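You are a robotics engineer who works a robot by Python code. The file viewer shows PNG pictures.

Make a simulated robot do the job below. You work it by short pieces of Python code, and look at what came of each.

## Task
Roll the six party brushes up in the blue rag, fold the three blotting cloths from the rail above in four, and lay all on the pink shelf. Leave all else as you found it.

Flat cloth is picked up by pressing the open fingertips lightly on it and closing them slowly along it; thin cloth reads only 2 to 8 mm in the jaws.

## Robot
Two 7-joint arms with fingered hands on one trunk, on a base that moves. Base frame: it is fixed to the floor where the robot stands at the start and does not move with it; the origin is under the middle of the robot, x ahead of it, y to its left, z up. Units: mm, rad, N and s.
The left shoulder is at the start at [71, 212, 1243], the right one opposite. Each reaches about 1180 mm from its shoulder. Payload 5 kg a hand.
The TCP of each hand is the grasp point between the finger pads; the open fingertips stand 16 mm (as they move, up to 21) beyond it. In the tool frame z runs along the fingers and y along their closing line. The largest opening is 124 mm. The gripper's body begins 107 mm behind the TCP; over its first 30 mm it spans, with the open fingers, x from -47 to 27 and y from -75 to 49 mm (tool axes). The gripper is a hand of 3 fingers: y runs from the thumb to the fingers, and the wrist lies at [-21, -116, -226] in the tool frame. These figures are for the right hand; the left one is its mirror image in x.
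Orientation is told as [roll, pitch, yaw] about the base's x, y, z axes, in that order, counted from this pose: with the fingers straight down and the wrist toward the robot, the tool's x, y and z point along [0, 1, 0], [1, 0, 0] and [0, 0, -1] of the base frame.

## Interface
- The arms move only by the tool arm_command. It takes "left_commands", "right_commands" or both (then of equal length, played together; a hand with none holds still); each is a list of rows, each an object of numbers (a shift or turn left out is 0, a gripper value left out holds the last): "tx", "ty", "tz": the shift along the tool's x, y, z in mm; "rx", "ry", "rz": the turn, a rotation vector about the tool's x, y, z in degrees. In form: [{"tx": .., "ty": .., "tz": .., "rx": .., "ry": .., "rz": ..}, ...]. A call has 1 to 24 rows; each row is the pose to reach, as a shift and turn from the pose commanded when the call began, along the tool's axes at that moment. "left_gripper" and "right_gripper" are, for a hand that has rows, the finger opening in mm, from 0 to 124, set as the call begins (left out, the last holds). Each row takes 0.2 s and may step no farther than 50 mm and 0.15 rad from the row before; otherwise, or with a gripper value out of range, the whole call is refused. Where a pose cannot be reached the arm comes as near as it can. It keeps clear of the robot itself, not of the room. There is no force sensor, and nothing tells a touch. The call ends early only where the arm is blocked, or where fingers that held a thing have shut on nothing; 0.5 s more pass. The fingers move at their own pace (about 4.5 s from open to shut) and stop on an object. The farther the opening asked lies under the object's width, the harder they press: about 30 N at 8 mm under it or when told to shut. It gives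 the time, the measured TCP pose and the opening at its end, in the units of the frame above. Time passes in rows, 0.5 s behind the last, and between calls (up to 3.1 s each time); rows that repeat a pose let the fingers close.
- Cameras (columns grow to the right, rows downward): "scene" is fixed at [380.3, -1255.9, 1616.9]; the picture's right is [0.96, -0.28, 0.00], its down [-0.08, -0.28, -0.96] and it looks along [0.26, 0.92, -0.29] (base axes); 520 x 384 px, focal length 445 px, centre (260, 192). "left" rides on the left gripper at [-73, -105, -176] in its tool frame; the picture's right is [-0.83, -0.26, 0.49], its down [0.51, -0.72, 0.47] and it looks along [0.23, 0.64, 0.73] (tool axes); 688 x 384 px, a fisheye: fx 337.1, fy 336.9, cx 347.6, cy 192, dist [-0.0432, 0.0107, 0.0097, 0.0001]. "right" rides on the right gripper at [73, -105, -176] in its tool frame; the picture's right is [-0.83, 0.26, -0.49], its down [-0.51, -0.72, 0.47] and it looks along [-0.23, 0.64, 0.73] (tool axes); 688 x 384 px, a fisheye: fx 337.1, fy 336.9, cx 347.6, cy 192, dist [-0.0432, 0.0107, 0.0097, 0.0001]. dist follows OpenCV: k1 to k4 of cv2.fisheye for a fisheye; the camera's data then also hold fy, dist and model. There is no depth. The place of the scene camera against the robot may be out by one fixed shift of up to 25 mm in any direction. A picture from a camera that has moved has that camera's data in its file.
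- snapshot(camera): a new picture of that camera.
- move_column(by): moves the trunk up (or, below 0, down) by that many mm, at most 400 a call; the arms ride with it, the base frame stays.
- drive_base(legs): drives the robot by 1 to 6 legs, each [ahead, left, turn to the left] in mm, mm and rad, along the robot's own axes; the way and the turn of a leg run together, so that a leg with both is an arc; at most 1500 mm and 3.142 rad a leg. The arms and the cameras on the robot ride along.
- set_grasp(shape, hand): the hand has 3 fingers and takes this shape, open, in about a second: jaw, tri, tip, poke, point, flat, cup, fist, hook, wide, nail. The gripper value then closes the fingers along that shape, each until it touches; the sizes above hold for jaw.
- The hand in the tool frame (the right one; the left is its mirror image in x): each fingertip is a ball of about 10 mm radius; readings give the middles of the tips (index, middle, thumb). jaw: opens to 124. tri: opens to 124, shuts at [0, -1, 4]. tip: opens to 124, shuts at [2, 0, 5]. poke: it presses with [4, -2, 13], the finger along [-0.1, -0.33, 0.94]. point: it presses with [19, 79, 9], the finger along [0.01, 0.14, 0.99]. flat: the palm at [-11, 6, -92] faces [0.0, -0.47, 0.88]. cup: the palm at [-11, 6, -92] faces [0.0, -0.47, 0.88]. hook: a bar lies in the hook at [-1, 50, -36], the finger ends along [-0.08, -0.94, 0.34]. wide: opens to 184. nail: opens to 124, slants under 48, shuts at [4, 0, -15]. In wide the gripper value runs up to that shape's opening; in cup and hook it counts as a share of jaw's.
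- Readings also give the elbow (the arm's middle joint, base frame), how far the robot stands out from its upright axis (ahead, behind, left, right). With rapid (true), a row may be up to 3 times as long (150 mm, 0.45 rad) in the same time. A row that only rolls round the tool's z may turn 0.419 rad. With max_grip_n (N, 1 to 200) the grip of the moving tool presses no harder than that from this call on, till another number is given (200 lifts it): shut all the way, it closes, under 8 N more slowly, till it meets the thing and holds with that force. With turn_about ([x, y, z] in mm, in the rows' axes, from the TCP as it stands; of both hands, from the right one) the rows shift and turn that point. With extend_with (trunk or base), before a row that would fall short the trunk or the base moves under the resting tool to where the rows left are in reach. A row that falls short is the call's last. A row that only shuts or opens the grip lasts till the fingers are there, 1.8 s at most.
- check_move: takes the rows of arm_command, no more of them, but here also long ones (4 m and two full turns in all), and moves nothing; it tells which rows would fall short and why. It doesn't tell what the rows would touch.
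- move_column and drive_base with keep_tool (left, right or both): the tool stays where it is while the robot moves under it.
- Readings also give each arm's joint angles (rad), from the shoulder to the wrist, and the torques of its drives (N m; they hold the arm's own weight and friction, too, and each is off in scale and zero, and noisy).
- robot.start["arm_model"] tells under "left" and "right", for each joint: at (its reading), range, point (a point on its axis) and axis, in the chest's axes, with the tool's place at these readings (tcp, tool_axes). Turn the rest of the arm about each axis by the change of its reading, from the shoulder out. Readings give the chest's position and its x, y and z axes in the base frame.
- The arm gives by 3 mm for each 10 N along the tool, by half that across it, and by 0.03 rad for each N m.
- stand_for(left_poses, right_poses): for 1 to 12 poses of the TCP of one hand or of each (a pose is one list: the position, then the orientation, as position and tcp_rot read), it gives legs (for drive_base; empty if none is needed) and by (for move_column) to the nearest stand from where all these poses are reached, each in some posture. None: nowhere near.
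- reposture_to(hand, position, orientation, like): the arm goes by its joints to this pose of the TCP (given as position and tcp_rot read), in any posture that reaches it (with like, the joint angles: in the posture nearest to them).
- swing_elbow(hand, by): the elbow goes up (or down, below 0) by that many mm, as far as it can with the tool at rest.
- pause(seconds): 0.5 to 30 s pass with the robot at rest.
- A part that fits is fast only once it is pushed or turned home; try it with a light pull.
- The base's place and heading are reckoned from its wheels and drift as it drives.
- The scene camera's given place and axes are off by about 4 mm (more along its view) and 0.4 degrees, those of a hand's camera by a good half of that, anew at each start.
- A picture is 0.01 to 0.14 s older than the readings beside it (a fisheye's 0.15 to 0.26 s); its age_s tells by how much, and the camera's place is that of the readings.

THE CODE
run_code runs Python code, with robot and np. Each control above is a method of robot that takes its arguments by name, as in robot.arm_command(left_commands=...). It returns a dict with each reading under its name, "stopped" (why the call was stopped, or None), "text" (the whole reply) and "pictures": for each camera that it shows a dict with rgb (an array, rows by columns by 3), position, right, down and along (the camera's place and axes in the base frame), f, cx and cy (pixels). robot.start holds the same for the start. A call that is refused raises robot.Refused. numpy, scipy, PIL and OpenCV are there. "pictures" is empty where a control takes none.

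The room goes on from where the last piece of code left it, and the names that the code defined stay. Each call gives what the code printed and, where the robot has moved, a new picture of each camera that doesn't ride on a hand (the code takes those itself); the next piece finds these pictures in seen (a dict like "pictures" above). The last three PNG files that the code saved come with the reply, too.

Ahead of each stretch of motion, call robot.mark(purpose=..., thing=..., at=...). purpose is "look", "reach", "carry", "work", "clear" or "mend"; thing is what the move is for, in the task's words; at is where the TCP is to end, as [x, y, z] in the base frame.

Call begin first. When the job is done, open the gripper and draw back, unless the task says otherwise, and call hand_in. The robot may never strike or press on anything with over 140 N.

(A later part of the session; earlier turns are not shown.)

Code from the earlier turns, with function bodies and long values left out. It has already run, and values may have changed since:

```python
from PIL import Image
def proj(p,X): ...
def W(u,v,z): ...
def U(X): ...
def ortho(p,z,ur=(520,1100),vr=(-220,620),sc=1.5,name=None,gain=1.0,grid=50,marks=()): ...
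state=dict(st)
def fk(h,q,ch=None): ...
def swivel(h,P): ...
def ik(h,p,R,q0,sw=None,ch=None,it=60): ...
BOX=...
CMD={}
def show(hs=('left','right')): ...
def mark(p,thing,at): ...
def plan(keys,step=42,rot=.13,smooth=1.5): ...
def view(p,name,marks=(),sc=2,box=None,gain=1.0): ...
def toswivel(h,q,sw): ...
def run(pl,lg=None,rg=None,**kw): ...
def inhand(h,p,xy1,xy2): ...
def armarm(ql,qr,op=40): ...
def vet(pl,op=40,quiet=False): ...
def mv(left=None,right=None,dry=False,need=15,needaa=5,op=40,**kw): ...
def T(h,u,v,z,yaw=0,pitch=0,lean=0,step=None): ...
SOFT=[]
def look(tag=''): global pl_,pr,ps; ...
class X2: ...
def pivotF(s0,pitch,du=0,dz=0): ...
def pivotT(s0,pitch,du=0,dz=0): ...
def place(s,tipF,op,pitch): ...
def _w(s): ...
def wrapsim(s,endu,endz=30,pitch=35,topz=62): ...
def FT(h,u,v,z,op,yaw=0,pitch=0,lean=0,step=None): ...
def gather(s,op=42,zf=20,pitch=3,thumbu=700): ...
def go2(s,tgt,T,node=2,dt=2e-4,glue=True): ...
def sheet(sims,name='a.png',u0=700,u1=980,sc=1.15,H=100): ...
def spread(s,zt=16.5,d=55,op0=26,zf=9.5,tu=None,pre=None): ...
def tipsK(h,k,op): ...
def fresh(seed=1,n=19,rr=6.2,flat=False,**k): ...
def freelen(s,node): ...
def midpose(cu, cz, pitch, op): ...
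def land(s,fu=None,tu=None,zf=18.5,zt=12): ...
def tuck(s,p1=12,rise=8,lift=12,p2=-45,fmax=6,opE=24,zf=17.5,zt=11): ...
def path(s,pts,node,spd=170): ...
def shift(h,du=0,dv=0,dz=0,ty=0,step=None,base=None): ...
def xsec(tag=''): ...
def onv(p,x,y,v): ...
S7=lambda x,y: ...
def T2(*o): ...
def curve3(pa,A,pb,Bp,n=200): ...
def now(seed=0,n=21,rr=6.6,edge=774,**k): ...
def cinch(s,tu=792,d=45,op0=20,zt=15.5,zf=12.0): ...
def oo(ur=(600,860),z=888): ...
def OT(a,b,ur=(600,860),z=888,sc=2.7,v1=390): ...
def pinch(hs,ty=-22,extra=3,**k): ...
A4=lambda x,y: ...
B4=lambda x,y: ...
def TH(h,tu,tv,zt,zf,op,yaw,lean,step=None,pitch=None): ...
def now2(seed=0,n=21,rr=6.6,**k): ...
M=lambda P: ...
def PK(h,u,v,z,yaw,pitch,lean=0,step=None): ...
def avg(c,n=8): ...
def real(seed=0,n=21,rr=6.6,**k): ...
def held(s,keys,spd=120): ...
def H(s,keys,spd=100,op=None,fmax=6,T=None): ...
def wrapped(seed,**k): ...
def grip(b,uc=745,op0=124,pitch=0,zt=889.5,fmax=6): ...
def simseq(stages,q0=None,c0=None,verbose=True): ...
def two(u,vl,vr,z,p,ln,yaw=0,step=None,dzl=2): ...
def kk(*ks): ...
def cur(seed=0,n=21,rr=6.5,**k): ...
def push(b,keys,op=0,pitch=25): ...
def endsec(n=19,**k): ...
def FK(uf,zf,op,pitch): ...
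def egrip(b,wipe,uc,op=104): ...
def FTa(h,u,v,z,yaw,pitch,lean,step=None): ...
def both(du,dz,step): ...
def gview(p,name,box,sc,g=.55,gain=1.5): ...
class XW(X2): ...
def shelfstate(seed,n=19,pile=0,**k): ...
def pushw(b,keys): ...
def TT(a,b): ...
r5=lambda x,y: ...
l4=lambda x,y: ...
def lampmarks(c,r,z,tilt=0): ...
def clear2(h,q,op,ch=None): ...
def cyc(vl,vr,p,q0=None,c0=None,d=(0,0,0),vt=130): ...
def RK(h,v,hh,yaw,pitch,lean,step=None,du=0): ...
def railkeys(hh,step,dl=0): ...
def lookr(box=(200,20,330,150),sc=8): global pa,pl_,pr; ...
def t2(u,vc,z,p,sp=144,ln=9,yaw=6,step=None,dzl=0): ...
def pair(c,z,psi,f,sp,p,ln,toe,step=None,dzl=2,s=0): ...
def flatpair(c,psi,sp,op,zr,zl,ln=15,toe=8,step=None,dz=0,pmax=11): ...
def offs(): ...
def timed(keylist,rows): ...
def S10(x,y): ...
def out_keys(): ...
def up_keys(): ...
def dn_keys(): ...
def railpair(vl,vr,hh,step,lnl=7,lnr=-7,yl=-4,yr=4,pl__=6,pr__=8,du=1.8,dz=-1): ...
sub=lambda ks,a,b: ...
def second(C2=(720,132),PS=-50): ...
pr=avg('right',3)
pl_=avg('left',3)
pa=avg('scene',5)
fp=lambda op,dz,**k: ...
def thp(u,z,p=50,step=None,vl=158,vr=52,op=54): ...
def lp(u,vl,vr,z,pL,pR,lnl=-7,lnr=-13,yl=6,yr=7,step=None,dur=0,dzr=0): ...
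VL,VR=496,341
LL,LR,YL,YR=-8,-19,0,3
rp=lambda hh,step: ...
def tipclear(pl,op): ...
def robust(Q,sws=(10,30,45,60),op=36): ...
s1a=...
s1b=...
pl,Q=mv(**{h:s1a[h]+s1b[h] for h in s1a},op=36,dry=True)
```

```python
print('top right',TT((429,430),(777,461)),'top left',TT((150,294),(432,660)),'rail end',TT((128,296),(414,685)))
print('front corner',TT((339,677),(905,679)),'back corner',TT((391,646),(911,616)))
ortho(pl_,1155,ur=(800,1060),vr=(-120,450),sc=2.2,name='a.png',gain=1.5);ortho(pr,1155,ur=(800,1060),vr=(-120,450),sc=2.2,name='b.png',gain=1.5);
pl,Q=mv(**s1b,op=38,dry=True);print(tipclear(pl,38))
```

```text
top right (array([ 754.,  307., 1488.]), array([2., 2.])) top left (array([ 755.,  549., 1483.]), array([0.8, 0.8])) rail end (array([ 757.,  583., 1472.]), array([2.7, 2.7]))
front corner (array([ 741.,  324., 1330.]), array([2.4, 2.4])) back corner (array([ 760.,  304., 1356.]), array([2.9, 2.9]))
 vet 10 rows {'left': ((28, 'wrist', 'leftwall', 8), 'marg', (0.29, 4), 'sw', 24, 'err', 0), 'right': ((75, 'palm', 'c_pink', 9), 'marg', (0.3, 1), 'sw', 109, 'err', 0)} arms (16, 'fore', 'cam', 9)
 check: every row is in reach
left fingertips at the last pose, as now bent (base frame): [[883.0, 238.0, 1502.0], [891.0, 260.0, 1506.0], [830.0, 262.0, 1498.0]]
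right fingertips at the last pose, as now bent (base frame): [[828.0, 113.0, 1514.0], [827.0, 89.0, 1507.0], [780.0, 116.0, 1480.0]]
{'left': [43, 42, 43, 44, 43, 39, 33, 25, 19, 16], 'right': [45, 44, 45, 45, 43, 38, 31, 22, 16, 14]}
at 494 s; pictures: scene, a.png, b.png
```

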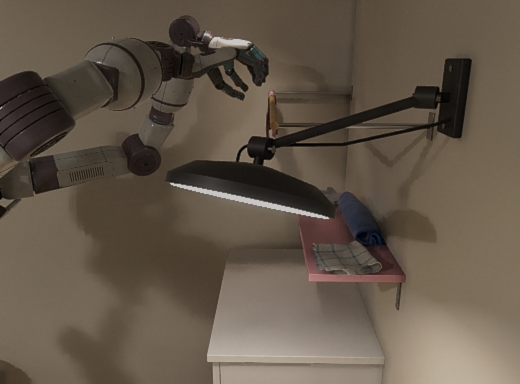

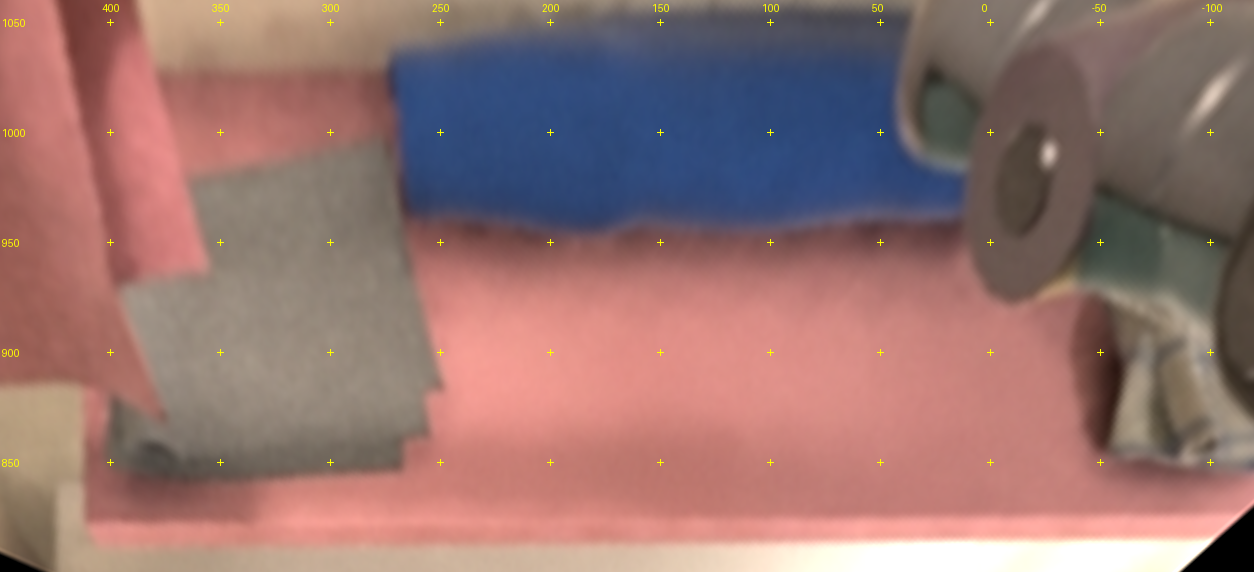

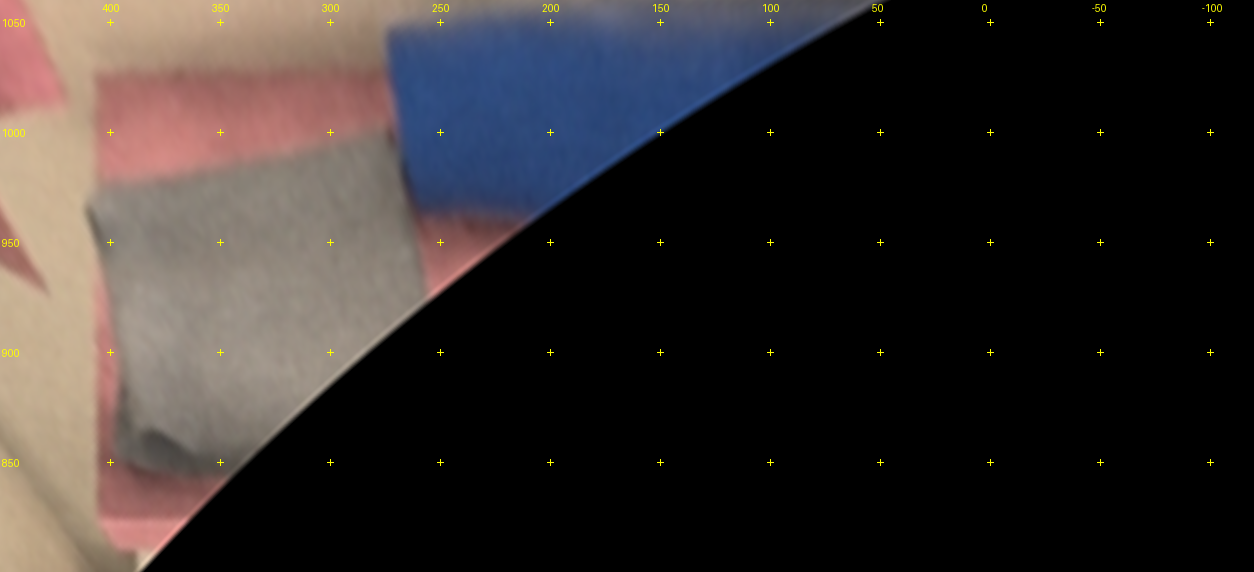

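```python
BOX['roll']=([957,-55,1144],[1036,270,1196])
r=mv(**s1b,op=38)
show();lookr((200,20,330,150),8)
```

```text
vet 10 rows {'left': ((28, 'wrist', 'leftwall', 8), 'marg', (0.29, 4), 'sw', 24, 'err', 0), 'right': ((75, 'palm', 'c_pink', 9), 'marg', (0.3, 1), 'sw', 109, 'err', 0)} arms (16, 'fore', 'cam', 9)
 off left [-1.3 -1.2  1.6]
left tcp [ 745.5  494.8 1505.5] ypl [-0.3  6.2 -8.2] w 37.5 q [ 2.44  0.29 -0.5   0.35  0.58 -1.52 -0.32] sw 24 elb [ 272.  360. 1455.] (30, 'wrist', 'leftwall')
right tcp [ 733.5  340.6 1498.7] ypl [  2.8  34.8 -18.9] w 38.7 q [ 2.59  0.04 -1.66  1.07  1.   -1.02  1.41] sw 110 elb [ 354. -157. 1493.] (48, 'thumb', 'c_pink')
t 496.8 stopped None base [-155.2, 0.5, -0.132] chest [-105.5, -7.4, 1252.7] [-438.0, 126.0]
at 497 s; pictures: scene, a.png, b.png, c.png
```

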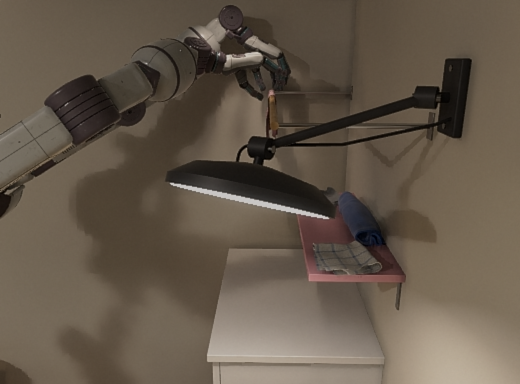

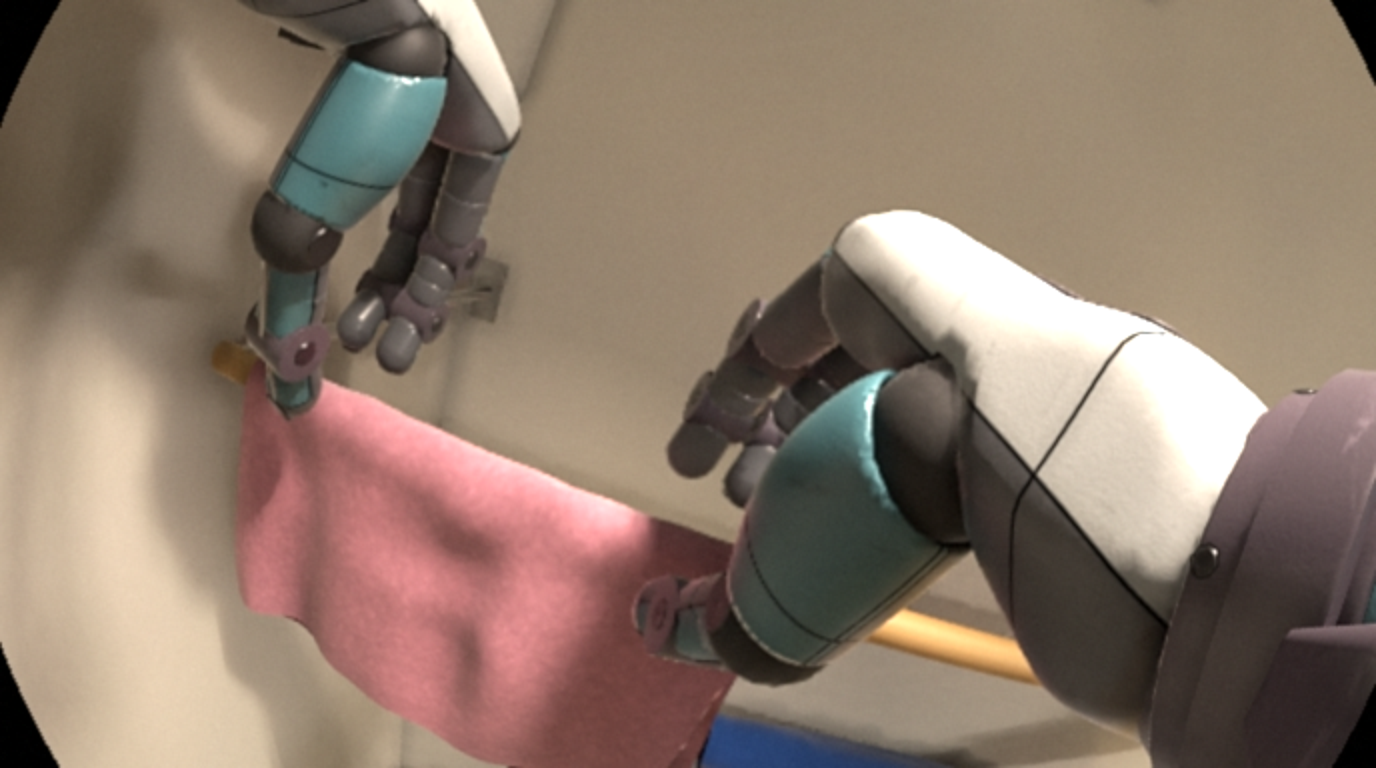

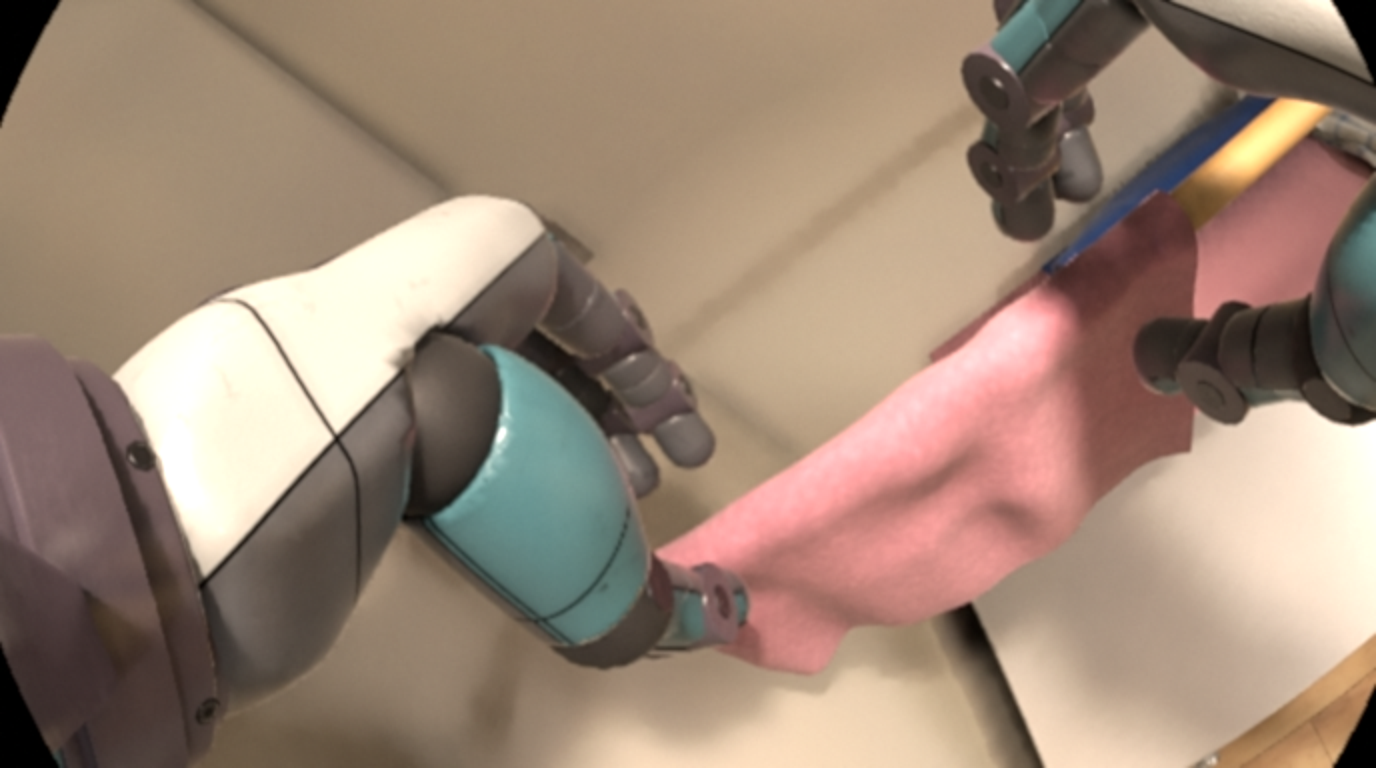

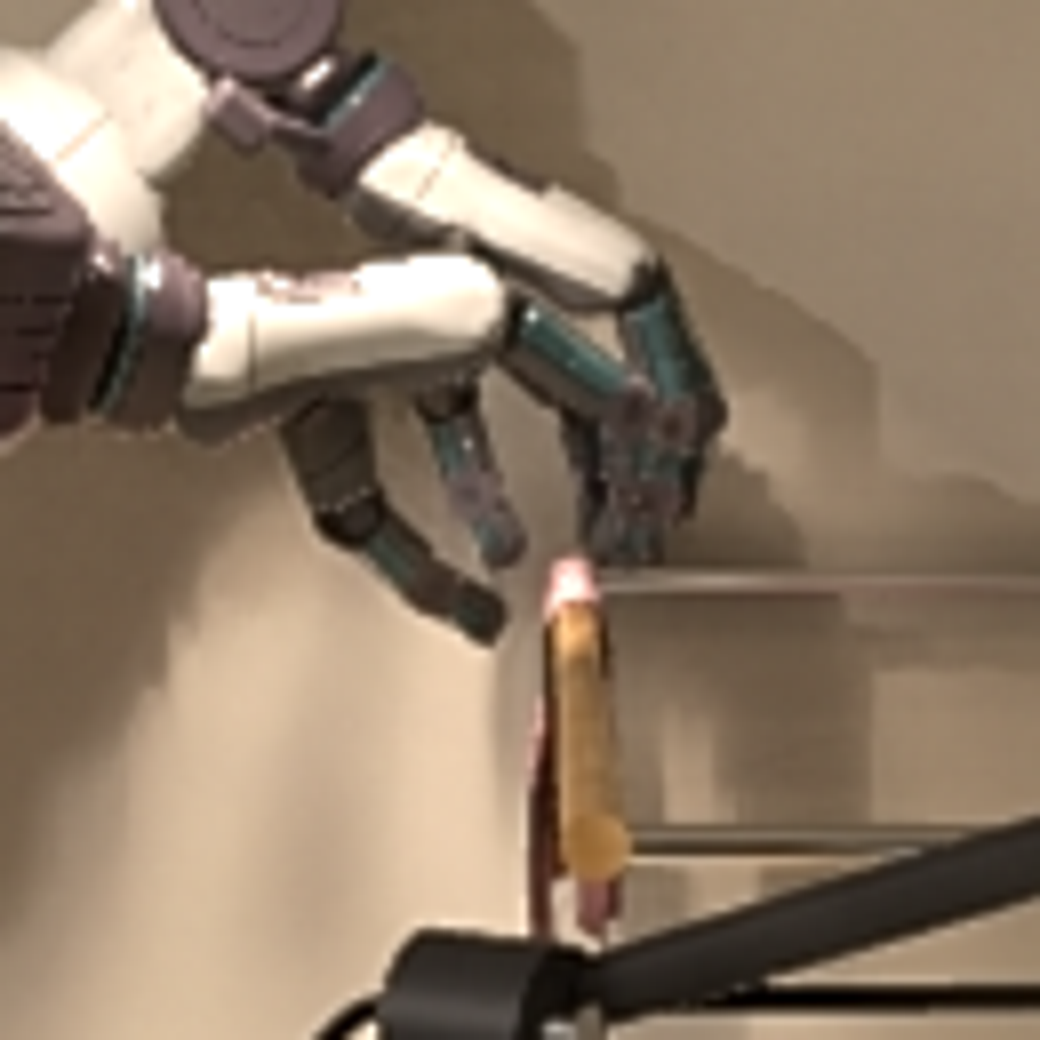

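```python
def sp8(X): return ((proj(pa,W(*X))+.5-np.array([200,20]))*8).round(0)
for h,m in(('left',-1),('right',1)):
    p=np.array(state[h+'_position']);R=CMD[h][1]
    for nm,t in(('th',[0,-29.3,3.2]),('ix',[9*m,28.7,4.5]),('mid',[-16*m,28.7,4.7])):
        X=U(p+R@np.array(t));print(h,nm,X.round(0),sp8(X))
for v in(-266,307,341,496,549): print(v,sp8((748,v,1477)),sp8((748,v,1488)))
view(pa,'a.png',sc=16,box=(245,70,300,135),gain=1.8)
# rail as seen by hand cams
from PIL import ImageDraw
for p,nm in((pr,'b.png'),(pl_,'c.png')):
    I=Image.fromarray(np.clip(p['rgb']*1.2,0,255).astype(np.uint8)).resize((1376,768),Image.BICUBIC);d=ImageDraw.Draw(I)
    for v in range(100,590,12):
        c=W(748,v,1477);ray=c-np.array(p['position']);n=np.cross(ray,W(0,1,0)-W(0,0,0));n/=np.linalg.norm(n)
        for s in(-1,1):
            x,y=(proj(p,c+s*n*(9 if v<307 or v>549 else 11))+.5)*2;d.ellipse([x-1.5,y-1.5,x+1.5,y+1.5],fill='lime')
    I.save(nm)
```

```text
left th [ 717.  495. 1499.] [501. 538.]
left ix [ 775.  487. 1503.] [635. 531.]
left mid [ 774.  511. 1506.] [633. 520.]
right th [ 711.  341. 1479.] [482. 615.]
right ix [ 757.  352. 1514.] [599. 523.]
right mid [ 763.  329. 1507.] [616. 545.]
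-266 [596. 849.] [596. 801.]
307 [576. 629.] [576. 600.]
341 [575. 622.] [576. 593.]
496 [573. 591.] [573. 565.]
549 [572. 582.] [572. 557.]
at 497 s; pictures: a.png, b.png, c.png
```

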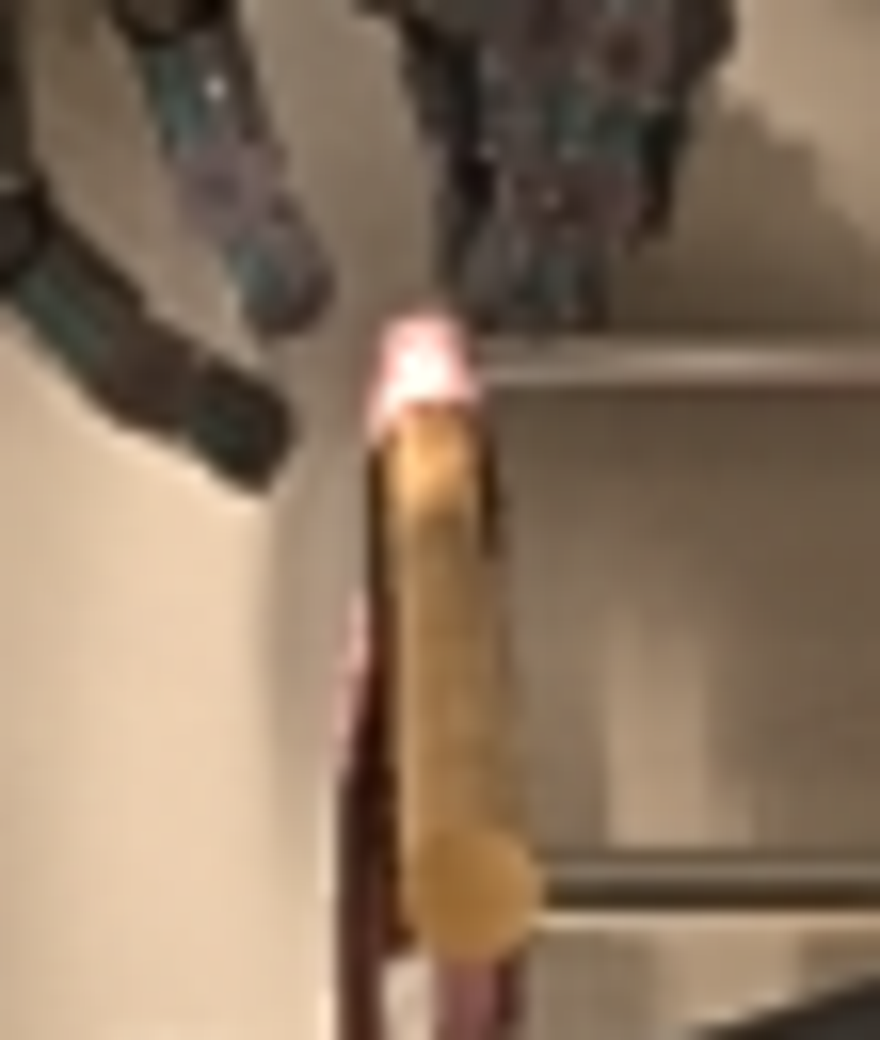

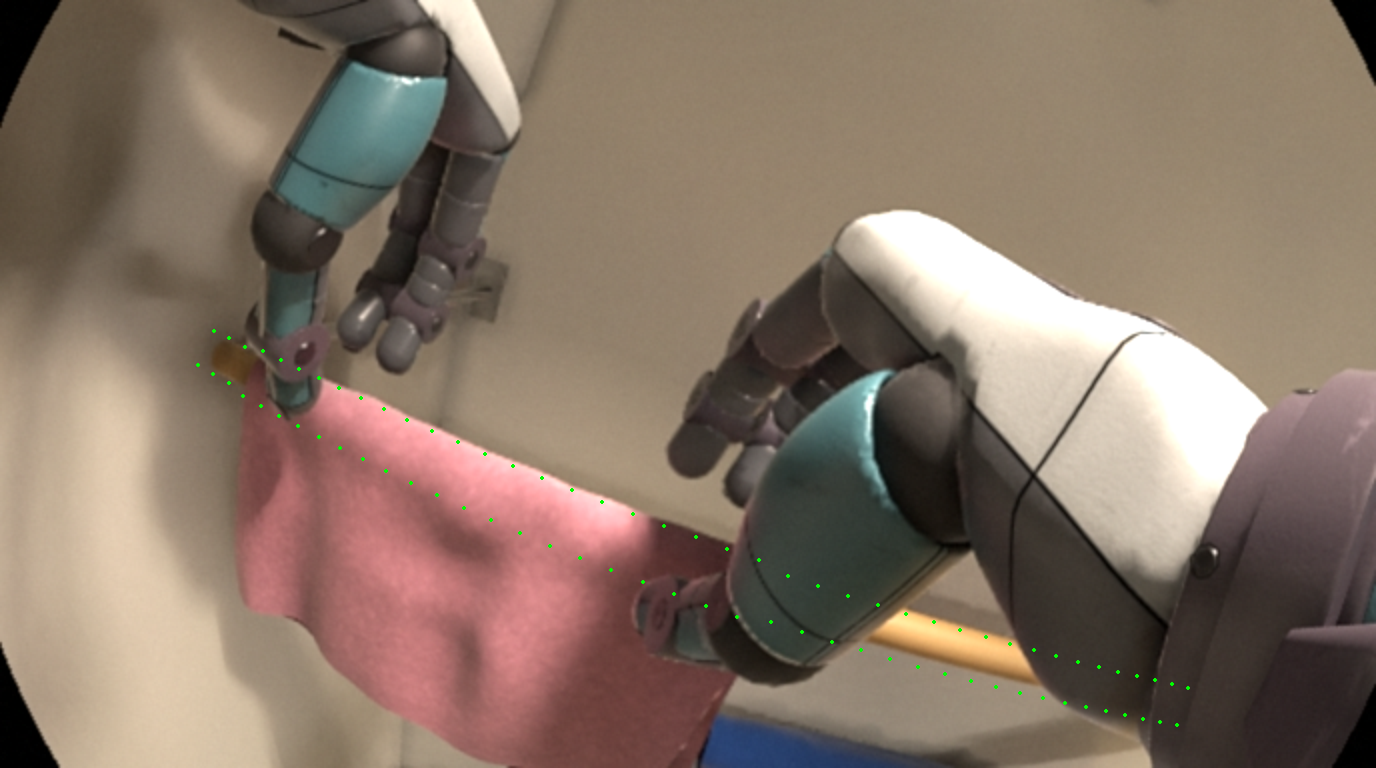

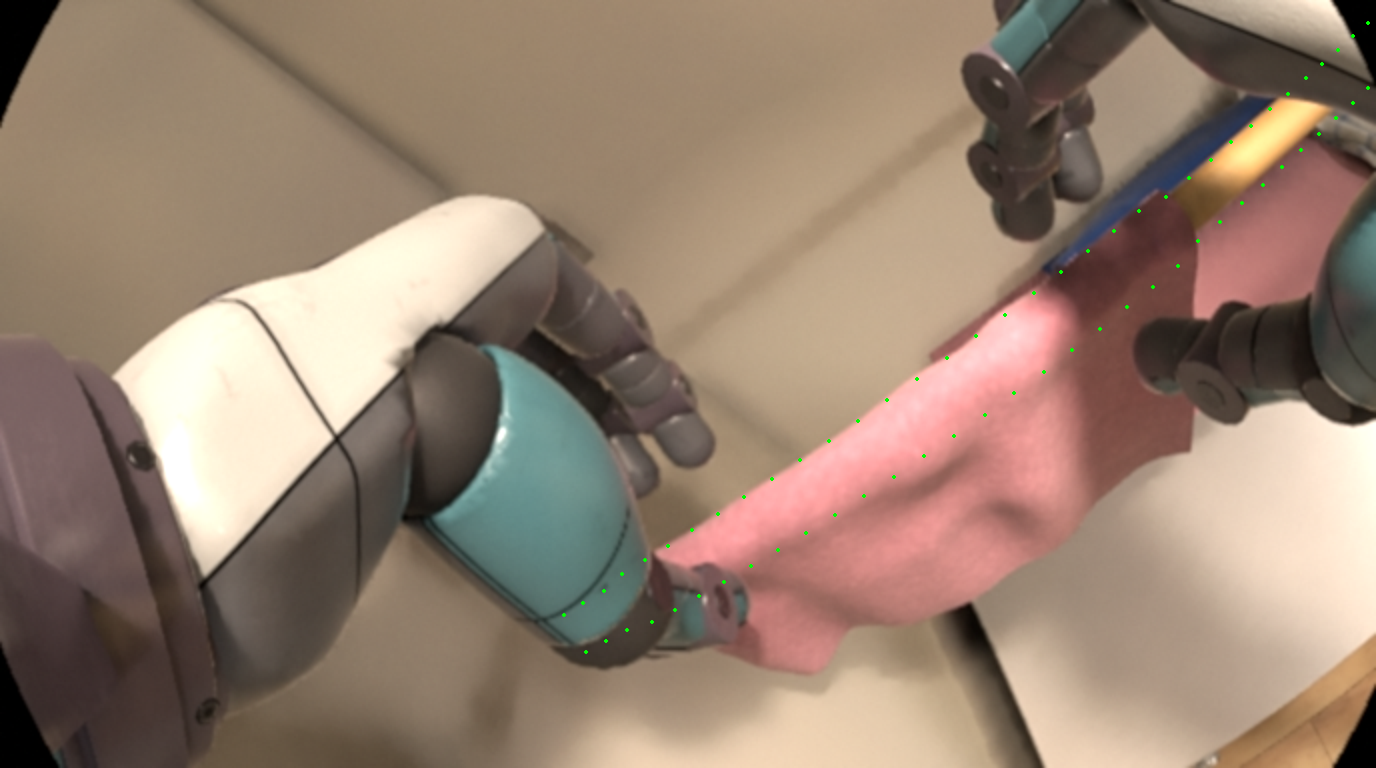

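```python
r=mv(**kk(rp(3,8)),op=38,smooth=.6)
print(offs())
mark('work','pink blotting cloth',(745,418,1508))
r=run(plan(kk(rp(4,.35),rp(19,1.7),rp(27,4)),smooth=.3),lg=0,rg=0,max_grip_n=10)
show();lookr((200,20,330,150),8)
```

```text
vet 4 rows {'left': ((28, 'wrist', 'leftwall', 0), 'marg', (0.32, 4), 'sw', 25, 'err', 0), 'right': ((56, 'palm', 'c_pink', 3), 'marg', (0.38, 1), 'sw', 109, 'err', 0)} arms (17, 'fore', 'cam', 0)
 off right [-2.  -0.3  1. ]
[array([-1.3, -1.2,  1.3]), array([-2. , -0.3,  1. ])]
 off left [-1.3 -0.9  1.6]
left tcp [ 745.3  495.1 1508.4] ypl [-0.3  6.2 -8.2] w 4.3 q [ 2.46  0.28 -0.5   0.33  0.57 -1.51 -0.33] sw 23 elb [ 270.  357. 1461.] (29, 'wrist', 'leftwall')
right tcp [ 732.2  340.8 1500.7] ypl [  2.8  35.  -19. ] w 1.1 q [ 2.6   0.04 -1.66  1.08  1.   -1.02  1.42] sw 110 elb [ 353. -158. 1495.] (48, 'thumb', 'c_pink')
t 503.2 stopped None base [-155.2, 0.5, -0.132] chest [-105.4, -7.4, 1253.0] [-438.0, 126.0]
at 505 s; pictures: scene, a.png, b.png, c.png
```

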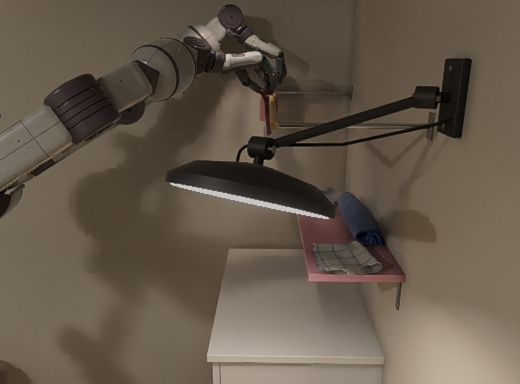

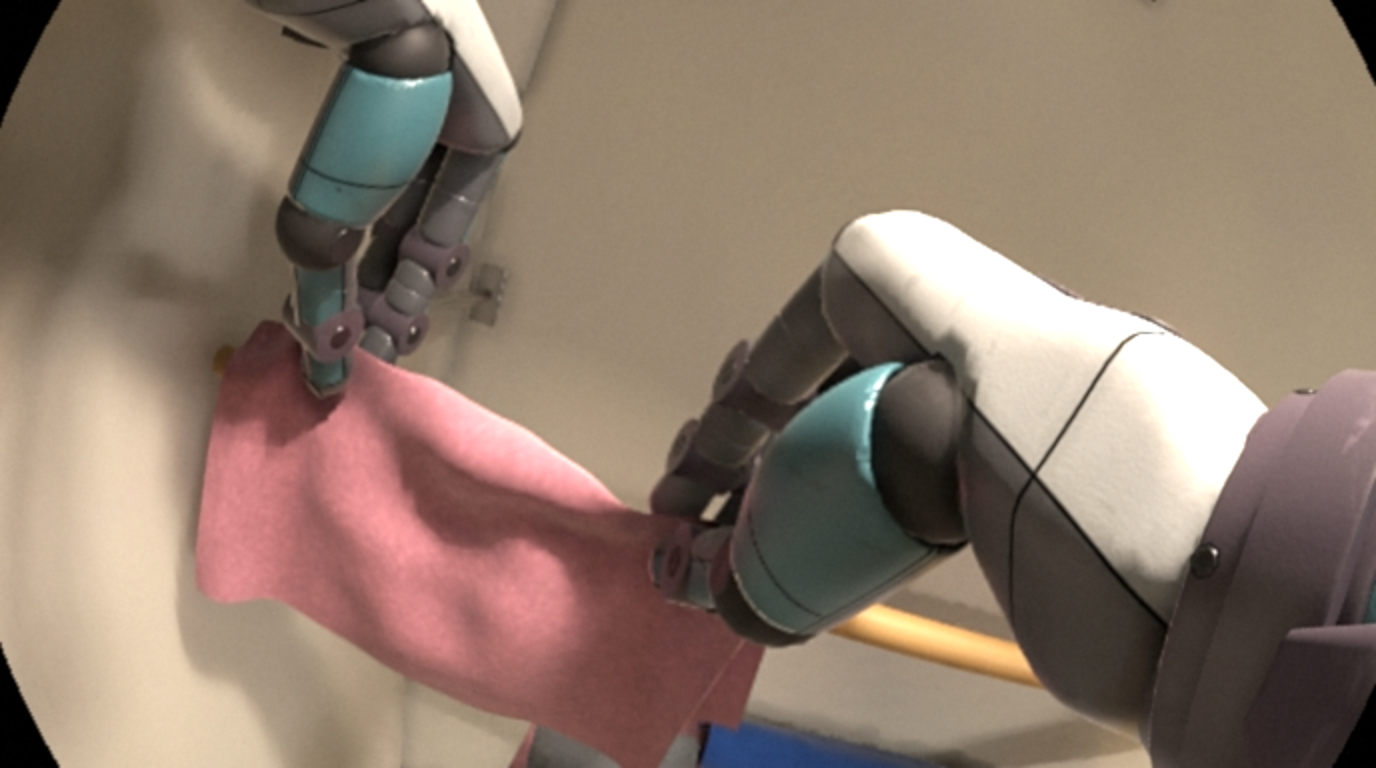

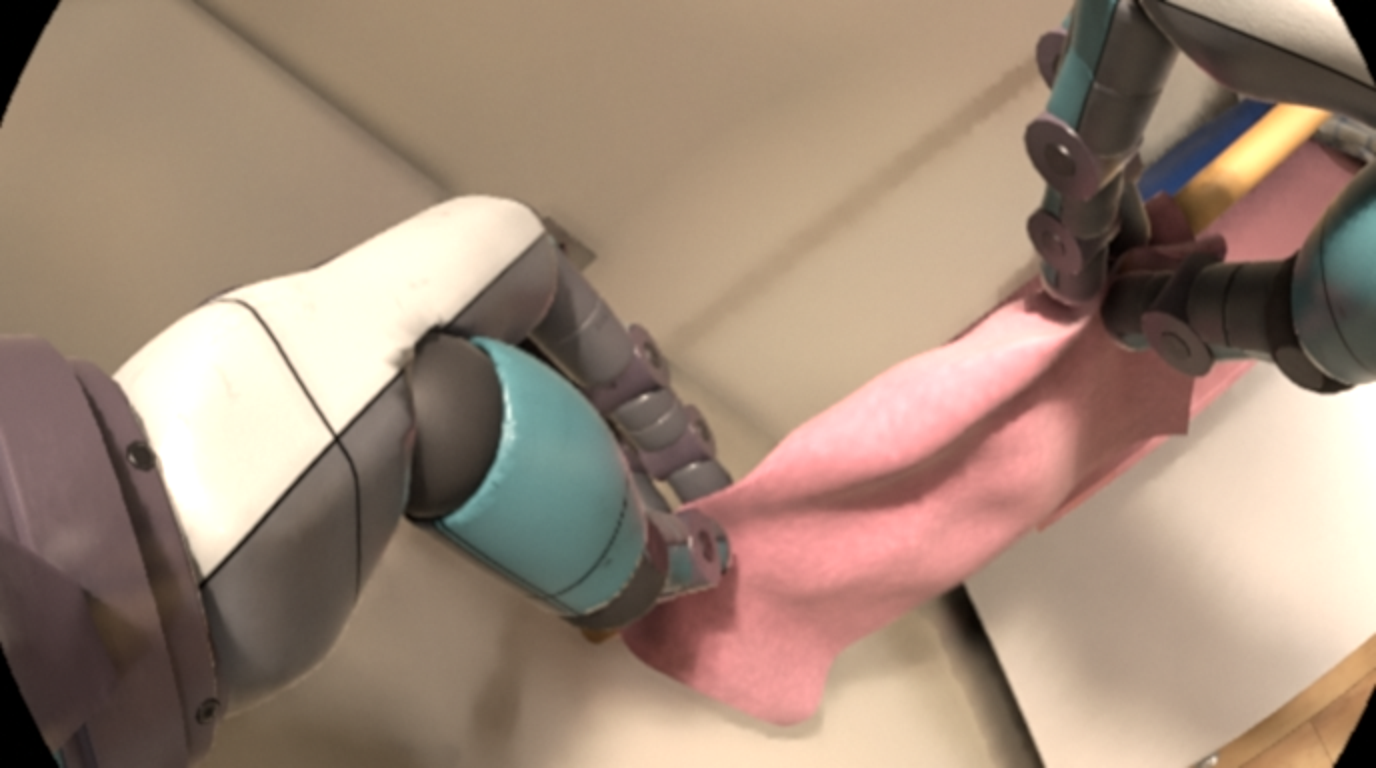

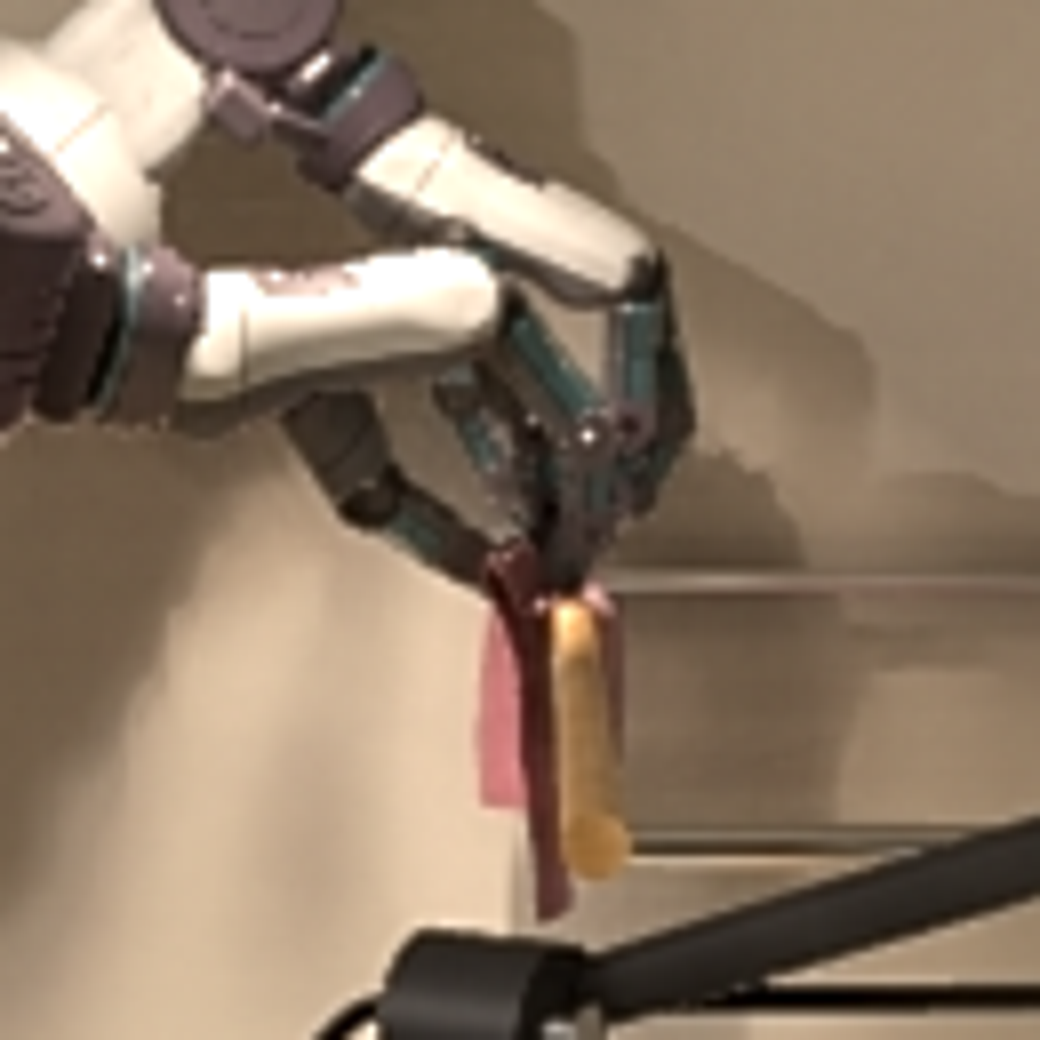

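```python
BOX.pop('c_pink');SOFT.remove('c_pink')
s3=kk(lp(738,VL-3,VR-5,1562,14,33,LL,LR,YL,YR+1,dur=-8,dzr=-3,step=22),lp(716,VL-45,VR-49,1616,25,31,-4,-15,0,6,step=30),lp(668,VL-150,VR-154,1606,31,31,3,-11,-3,6,step=34),pair((652,150),1480,0,0,159,35,9,6,38))
pl,Q=mv(**s3,op=10,dry=True);robust(Q['left'],(30,45),10);print([round(swivel('left',fk('left',q)[2])) for q in Q['left']])
C=(716,130);S2=159;sh=-9
s4=kk(pair((660,95),1280,12,0,S2,40,9,6),pair((660,62),1130,30,0,S2,34,9,6),pair(C,1048,45,-98,S2,27,8,5,s=sh))
s5=kk(*[pair(C,z,45,f,S2,p,8,5,st_,s=sh) for z,f,p,st_ in((1015,-82,23,22),(988,-58,20,20),(950,-15,16,20),(913,34,14,18),(899,55,14,12))])
s6=kk(pair(C,906,45,60,S2,14,8,5,s=sh),pair(C,932,45,63,S2,15,8,5,s=sh),pair(C,960,25,10,130,13,12,9),pair(C,955,-10,0,105,9,15,11),pair((718,131),945,-47,0,88,5,16,10))
simseq([(s3,10,(0,0,0)),(s4,10,(0,0,0)),(s5,10,(0,0,0)),(s6,54,(0,0,0))]);
```

```text
vet 15 rows {'left': ((29, 'wrist', 'leftwall', 0), 'marg', (0.3, 4), 'sw', 21, 'err', 0), 'right': ((91, 'palm', 'rail', 0), 'marg', (0.21, 1), 'sw', 104, 'err', 0)} arms (17, 'cam', 'cam', 5)
 check: every row is in reach
left fingertips at the last pose, as now bent (base frame): [[693.0, 14.0, 1485.0], [706.0, 36.0, 1484.0], [682.0, 29.0, 1474.0]]
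right fingertips at the last pose, as now bent (base frame): [[652.0, -118.0, 1482.0], [649.0, -141.0, 1478.0], [634.0, -122.0, 1471.0]]
30 [29, 29, 31, 36, 45, 57, 61, 53, 48, 46, 45, 46, 50, 54, 57]
45 [28, 29, 30, 36, 45, 55, 40, 28, 19, 12, 7, 4, 4, 5, 5]
[23, 23, 22, 21, 21, 20, 19, 19, 19, 19, 19, 20, 20, 21, 21]
   left 15 (29, 'wrist', 'leftwall', 0) marg (0.31, 4) sw 21 err 0 [ 1.82  0.33 -0.24  1.67  0.72 -1.59  0.3 ]
   right 15 (93, 'palm', 'rail', 0) marg (0.21, 1) sw 104 err 0 [ 2.7   0.6  -1.66  1.76  1.   -1.21  1.39]
   arms (17, 'cam', 'cam')
   left 17 (95, 'elbow', 'leftwall', 0) marg (0.15, 6) sw 29 err 0 [ 1.16  0.13 -0.68  2.03 -0.45 -1.85  0.94]
   right 17 (23, 'fore', 'lamp', 16) marg (0.18, 3) sw 124 err 0 [ 2.51  0.72 -2.38  1.68  0.82  0.1   1.18]
   arms (39, 'cam', 'cam')
   left 13 (101, 'body', 'table', 12) marg (0.16, 6) sw 26 err 0 [ 1.12  0.19 -0.49  1.64 -0.2  -1.52  0.97]
   right 13 (23, 'fore', 'lamp', 0) marg (0.0, 3) sw 144 err 15 [ 2.26  0.22 -2.57  1.04  0.5   0.33  1.79]
   arms (28, 'cam', 'cam')
   left 20 (34, 'wrist', 'shelf', 19) marg (0.46, 6) sw 29 err 0 [ 1.6   0.17 -0.48  0.77  1.26 -1.55 -0.8 ]
   right 20 (24, 'wrist', 'shelf', 0) marg (0.0, 3) sw 136 err 1 [ 2.45  0.15 -2.36  1.63  1.17 -1.14  2.52]
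   arms (26, 'fore', 'cam')
at 505 s; pictures: scene
```

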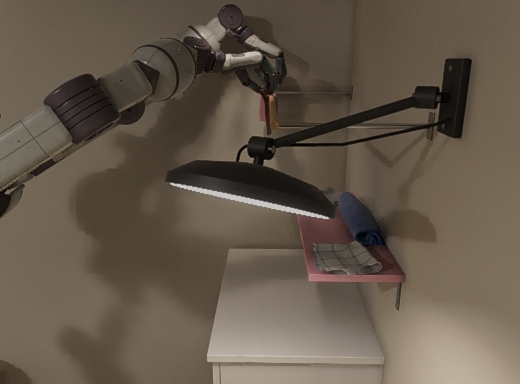

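```python
q3,c3=simseq([(s3,10,(0,0,0))],verbose=False)
for sw in (85,70,55):
    q=dict(q3);q['right']=toswivel('right',q3['right'],sw)
    simseq([(s4,10,(0,0,0)),(s5,10,(0,0,0)),(s6,54,(0,0,0))],q0=q,c0=c3)
qn=np.array(state['right_joint angles'])
for sw in (85,70,55):
    q={'left':np.array(state['left_joint angles']),'right':toswivel('right',qn,sw)}
    simseq([(s3,10,(0,0,0))],q0=q)
```

```text
swing to 85 [ 2.42  0.57 -1.29  1.76  0.84 -1.41  1.23] dz -89 margin 0.55
   left 17 (95, 'elbow', 'leftwall', 0) marg (0.15, 6) sw 29 err 0 [ 1.16  0.13 -0.68  2.03 -0.45 -1.85  0.94]
   right 17 (55, 'fore', 'lamp', 15) marg (0.5, 4) sw 98 err 0 [ 2.1   0.88 -1.77  1.68  1.7  -0.3   0.02]
   arms (39, 'cam', 'cam')
   left 13 (101, 'body', 'table', 12) marg (0.16, 6) sw 26 err 0 [ 1.12  0.19 -0.49  1.64 -0.2  -1.52  0.97]
   right 13 (35, 'wrist', 'shelf', 11) marg (0.78, 3) sw 95 err 0 [ 1.9   0.43 -1.68  1.04  1.92 -0.51 -0.3 ]
   arms (33, 'cam', 'cam')
   left 20 (34, 'wrist', 'shelf', 19) marg (0.46, 6) sw 29 err 0 [ 1.6   0.17 -0.48  0.77  1.26 -1.55 -0.8 ]
   right 20 (21, 'wrist', 'shelf', 1) marg (0.46, 6) sw 99 err 0 [ 2.04  0.37 -1.78  1.63  0.8  -1.55  2.24]
   arms (26, 'fore', 'cam')
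 swing to 70 [ 2.21  0.49 -1.01  1.76  0.7  -1.56  1.08] dz -160 margin 0.45
   left 17 (95, 'elbow', 'leftwall', 0) marg (0.15, 6) sw 29 err 0 [ 1.16  0.13 -0.68  2.03 -0.45 -1.85  0.94]
   right 17 (83, 'elbow', 'lamp', 0) marg (0.47, 6) sw 80 err 0 [ 1.76  0.87 -1.29  1.68  1.49 -0.53  0.04]
   arms (39, 'cam', 'cam')
   left 13 (101, 'body', 'table', 12) marg (0.16, 6) sw 26 err 0 [ 1.12  0.19 -0.49  1.64 -0.2  -1.52  0.97]
   right 13 (33, 'wrist', 'shelf', 11) marg (0.82, 2) sw 77 err 0 [ 1.74  0.42 -1.34  1.04  1.61 -0.66 -0.25]
   arms (33, 'cam', 'cam')
   left 20 (34, 'wrist', 'shelf', 19) marg (0.46, 6) sw 29 err 0 [ 1.6   0.17 -0.48  0.77  1.26 -1.55 -0.8 ]
   right 20 (20, 'wrist', 'shelf', 1) marg (0.27, 6) sw 74 err 0 [ 1.72  0.37 -1.35  1.63  0.49 -1.74  1.98]
   arms (26, 'fore', 'cam')
 swing to 55 [ 2.05  0.37 -0.76  1.76  0.53 -1.68  0.91] dz -224 margin 0.33
   left 17 (95, 'elbow', 'leftwall', 0) marg (0.15, 6) sw 29 err 0 [ 1.16  0.13 -0.68  2.03 -0.45 -1.85  0.94]
   right 17 (85, 'elbow', 'lamp', 0) marg (0.35, 6) sw 63 err 0 [ 1.48  0.77 -0.87  1.68  1.34 -0.76 -0.02]
   arms (39, 'cam', 'cam')
   left 13 (101, 'body', 'table', 12) marg (0.16, 6) sw 26 err 0 [ 1.12  0.19 -0.49  1.64 -0.2  -1.52  0.97]
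   right 13 (34, 'wrist', 'shelf', 11) marg (0.77, 2) sw 59 err 0 [ 1.59  0.36 -1.01  1.04  1.35 -0.82 -0.27]
   arms (33, 'cam', 'cam')
   left 20 (34, 'wrist', 'shelf', 19) marg (0.46, 6) sw 29 err 0 [ 1.6   0.17 -0.48  0.77  1.26 -1.55 -0.8 ]
   right 20 (20, 'wrist', 'shelf', 1) marg (0.17, 6) sw 53 err 0 [ 1.47  0.27 -1.01  1.63  0.19 -1.83  1.72]
   arms (26, 'fore', 'cam')
 swing to 85 [ 2.39  0.01 -1.27  1.08  0.7  -1.2   1.25] dz -79 margin 0.42
   left 15 (29, 'wrist', 'leftwall', 0) marg (0.31, 4) sw 21 err 0 [ 1.82  0.33 -0.24  1.67  0.72 -1.59  0.3 ]
   right 15 (93, 'palm', 'rail', 0) marg (0.37, 2) sw 81 err 0 [ 2.36  0.56 -1.21  1.76  0.81 -1.45  1.19]
   arms (17, 'cam', 'cam')
 swing to 70 [ 2.27 -0.04 -1.04  1.08  0.52 -1.28  1.13] dz -126 margin 0.36
   left 15 (29, 'wrist', 'leftwall', 0) marg (0.31, 4) sw 21 err 0 [ 1.82  0.33 -0.24  1.67  0.72 -1.59  0.3 ]
   right 15 (84, 'elbow', 'lamp', 14) marg (0.32, 2) sw 67 err 0 [ 2.17  0.47 -0.95  1.76  0.66 -1.59  1.04]
   arms (17, 'cam', 'cam')
 swing to 55 [ 2.16 -0.11 -0.82  1.08  0.33 -1.33  0.99] dz -168 margin 0.29
   left 15 (29, 'wrist', 'leftwall', 0) marg (0.31, 4) sw 21 err 0 [ 1.82  0.33 -0.24  1.67  0.72 -1.59  0.3 ]
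   right 15 (88, 'elbow', 'lamp', 13) marg (0.25, 2) sw 52 err 0 [ 2.01  0.33 -0.71  1.76  0.49 -1.71  0.86]
   arms (17, 'cam', 'cam')
at 505 s; pictures: none, as the robot has not moved
```

```python
mark('carry','pink blotting cloth',(652,150,1480))
r=mv(**s3,op=10)
show();lookr((200,20,330,150),8)
```

```text
vet 15 rows {'left': ((29, 'wrist', 'leftwall', 0), 'marg', (0.3, 4), 'sw', 21, 'err', 0), 'right': ((91, 'palm', 'rail', 0), 'marg', (0.21, 1), 'sw', 104, 'err', 0)} arms (17, 'cam', 'cam', 5)
 off left [-1.8 -0.7  1. ]
left tcp [ 650.2  228.8 1483. ] ypl [-6.1 35.1  9. ] w 4.3 q [ 1.83  0.34 -0.26  1.68  0.72 -1.59  0.31] sw 22 elb [ 305.  395. 1182.] (92, 'elbow', 'leftwall')
right tcp [ 650.7   70.9 1481.2] ypl [ 5.9 35.1 -8.9] w 0.0 q [ 2.64  0.6  -1.58  1.76  0.97 -1.26  1.36] sw 100 elb [ 332. -423. 1480.] (93, 'knuckle', 'rail')
t 508.4 stopped None base [-155.2, 0.6, -0.132] chest [-105.6, -6.8, 1252.9] [-438.0, 126.0]
at 509 s; pictures: scene, a.png, b.png, c.png
```

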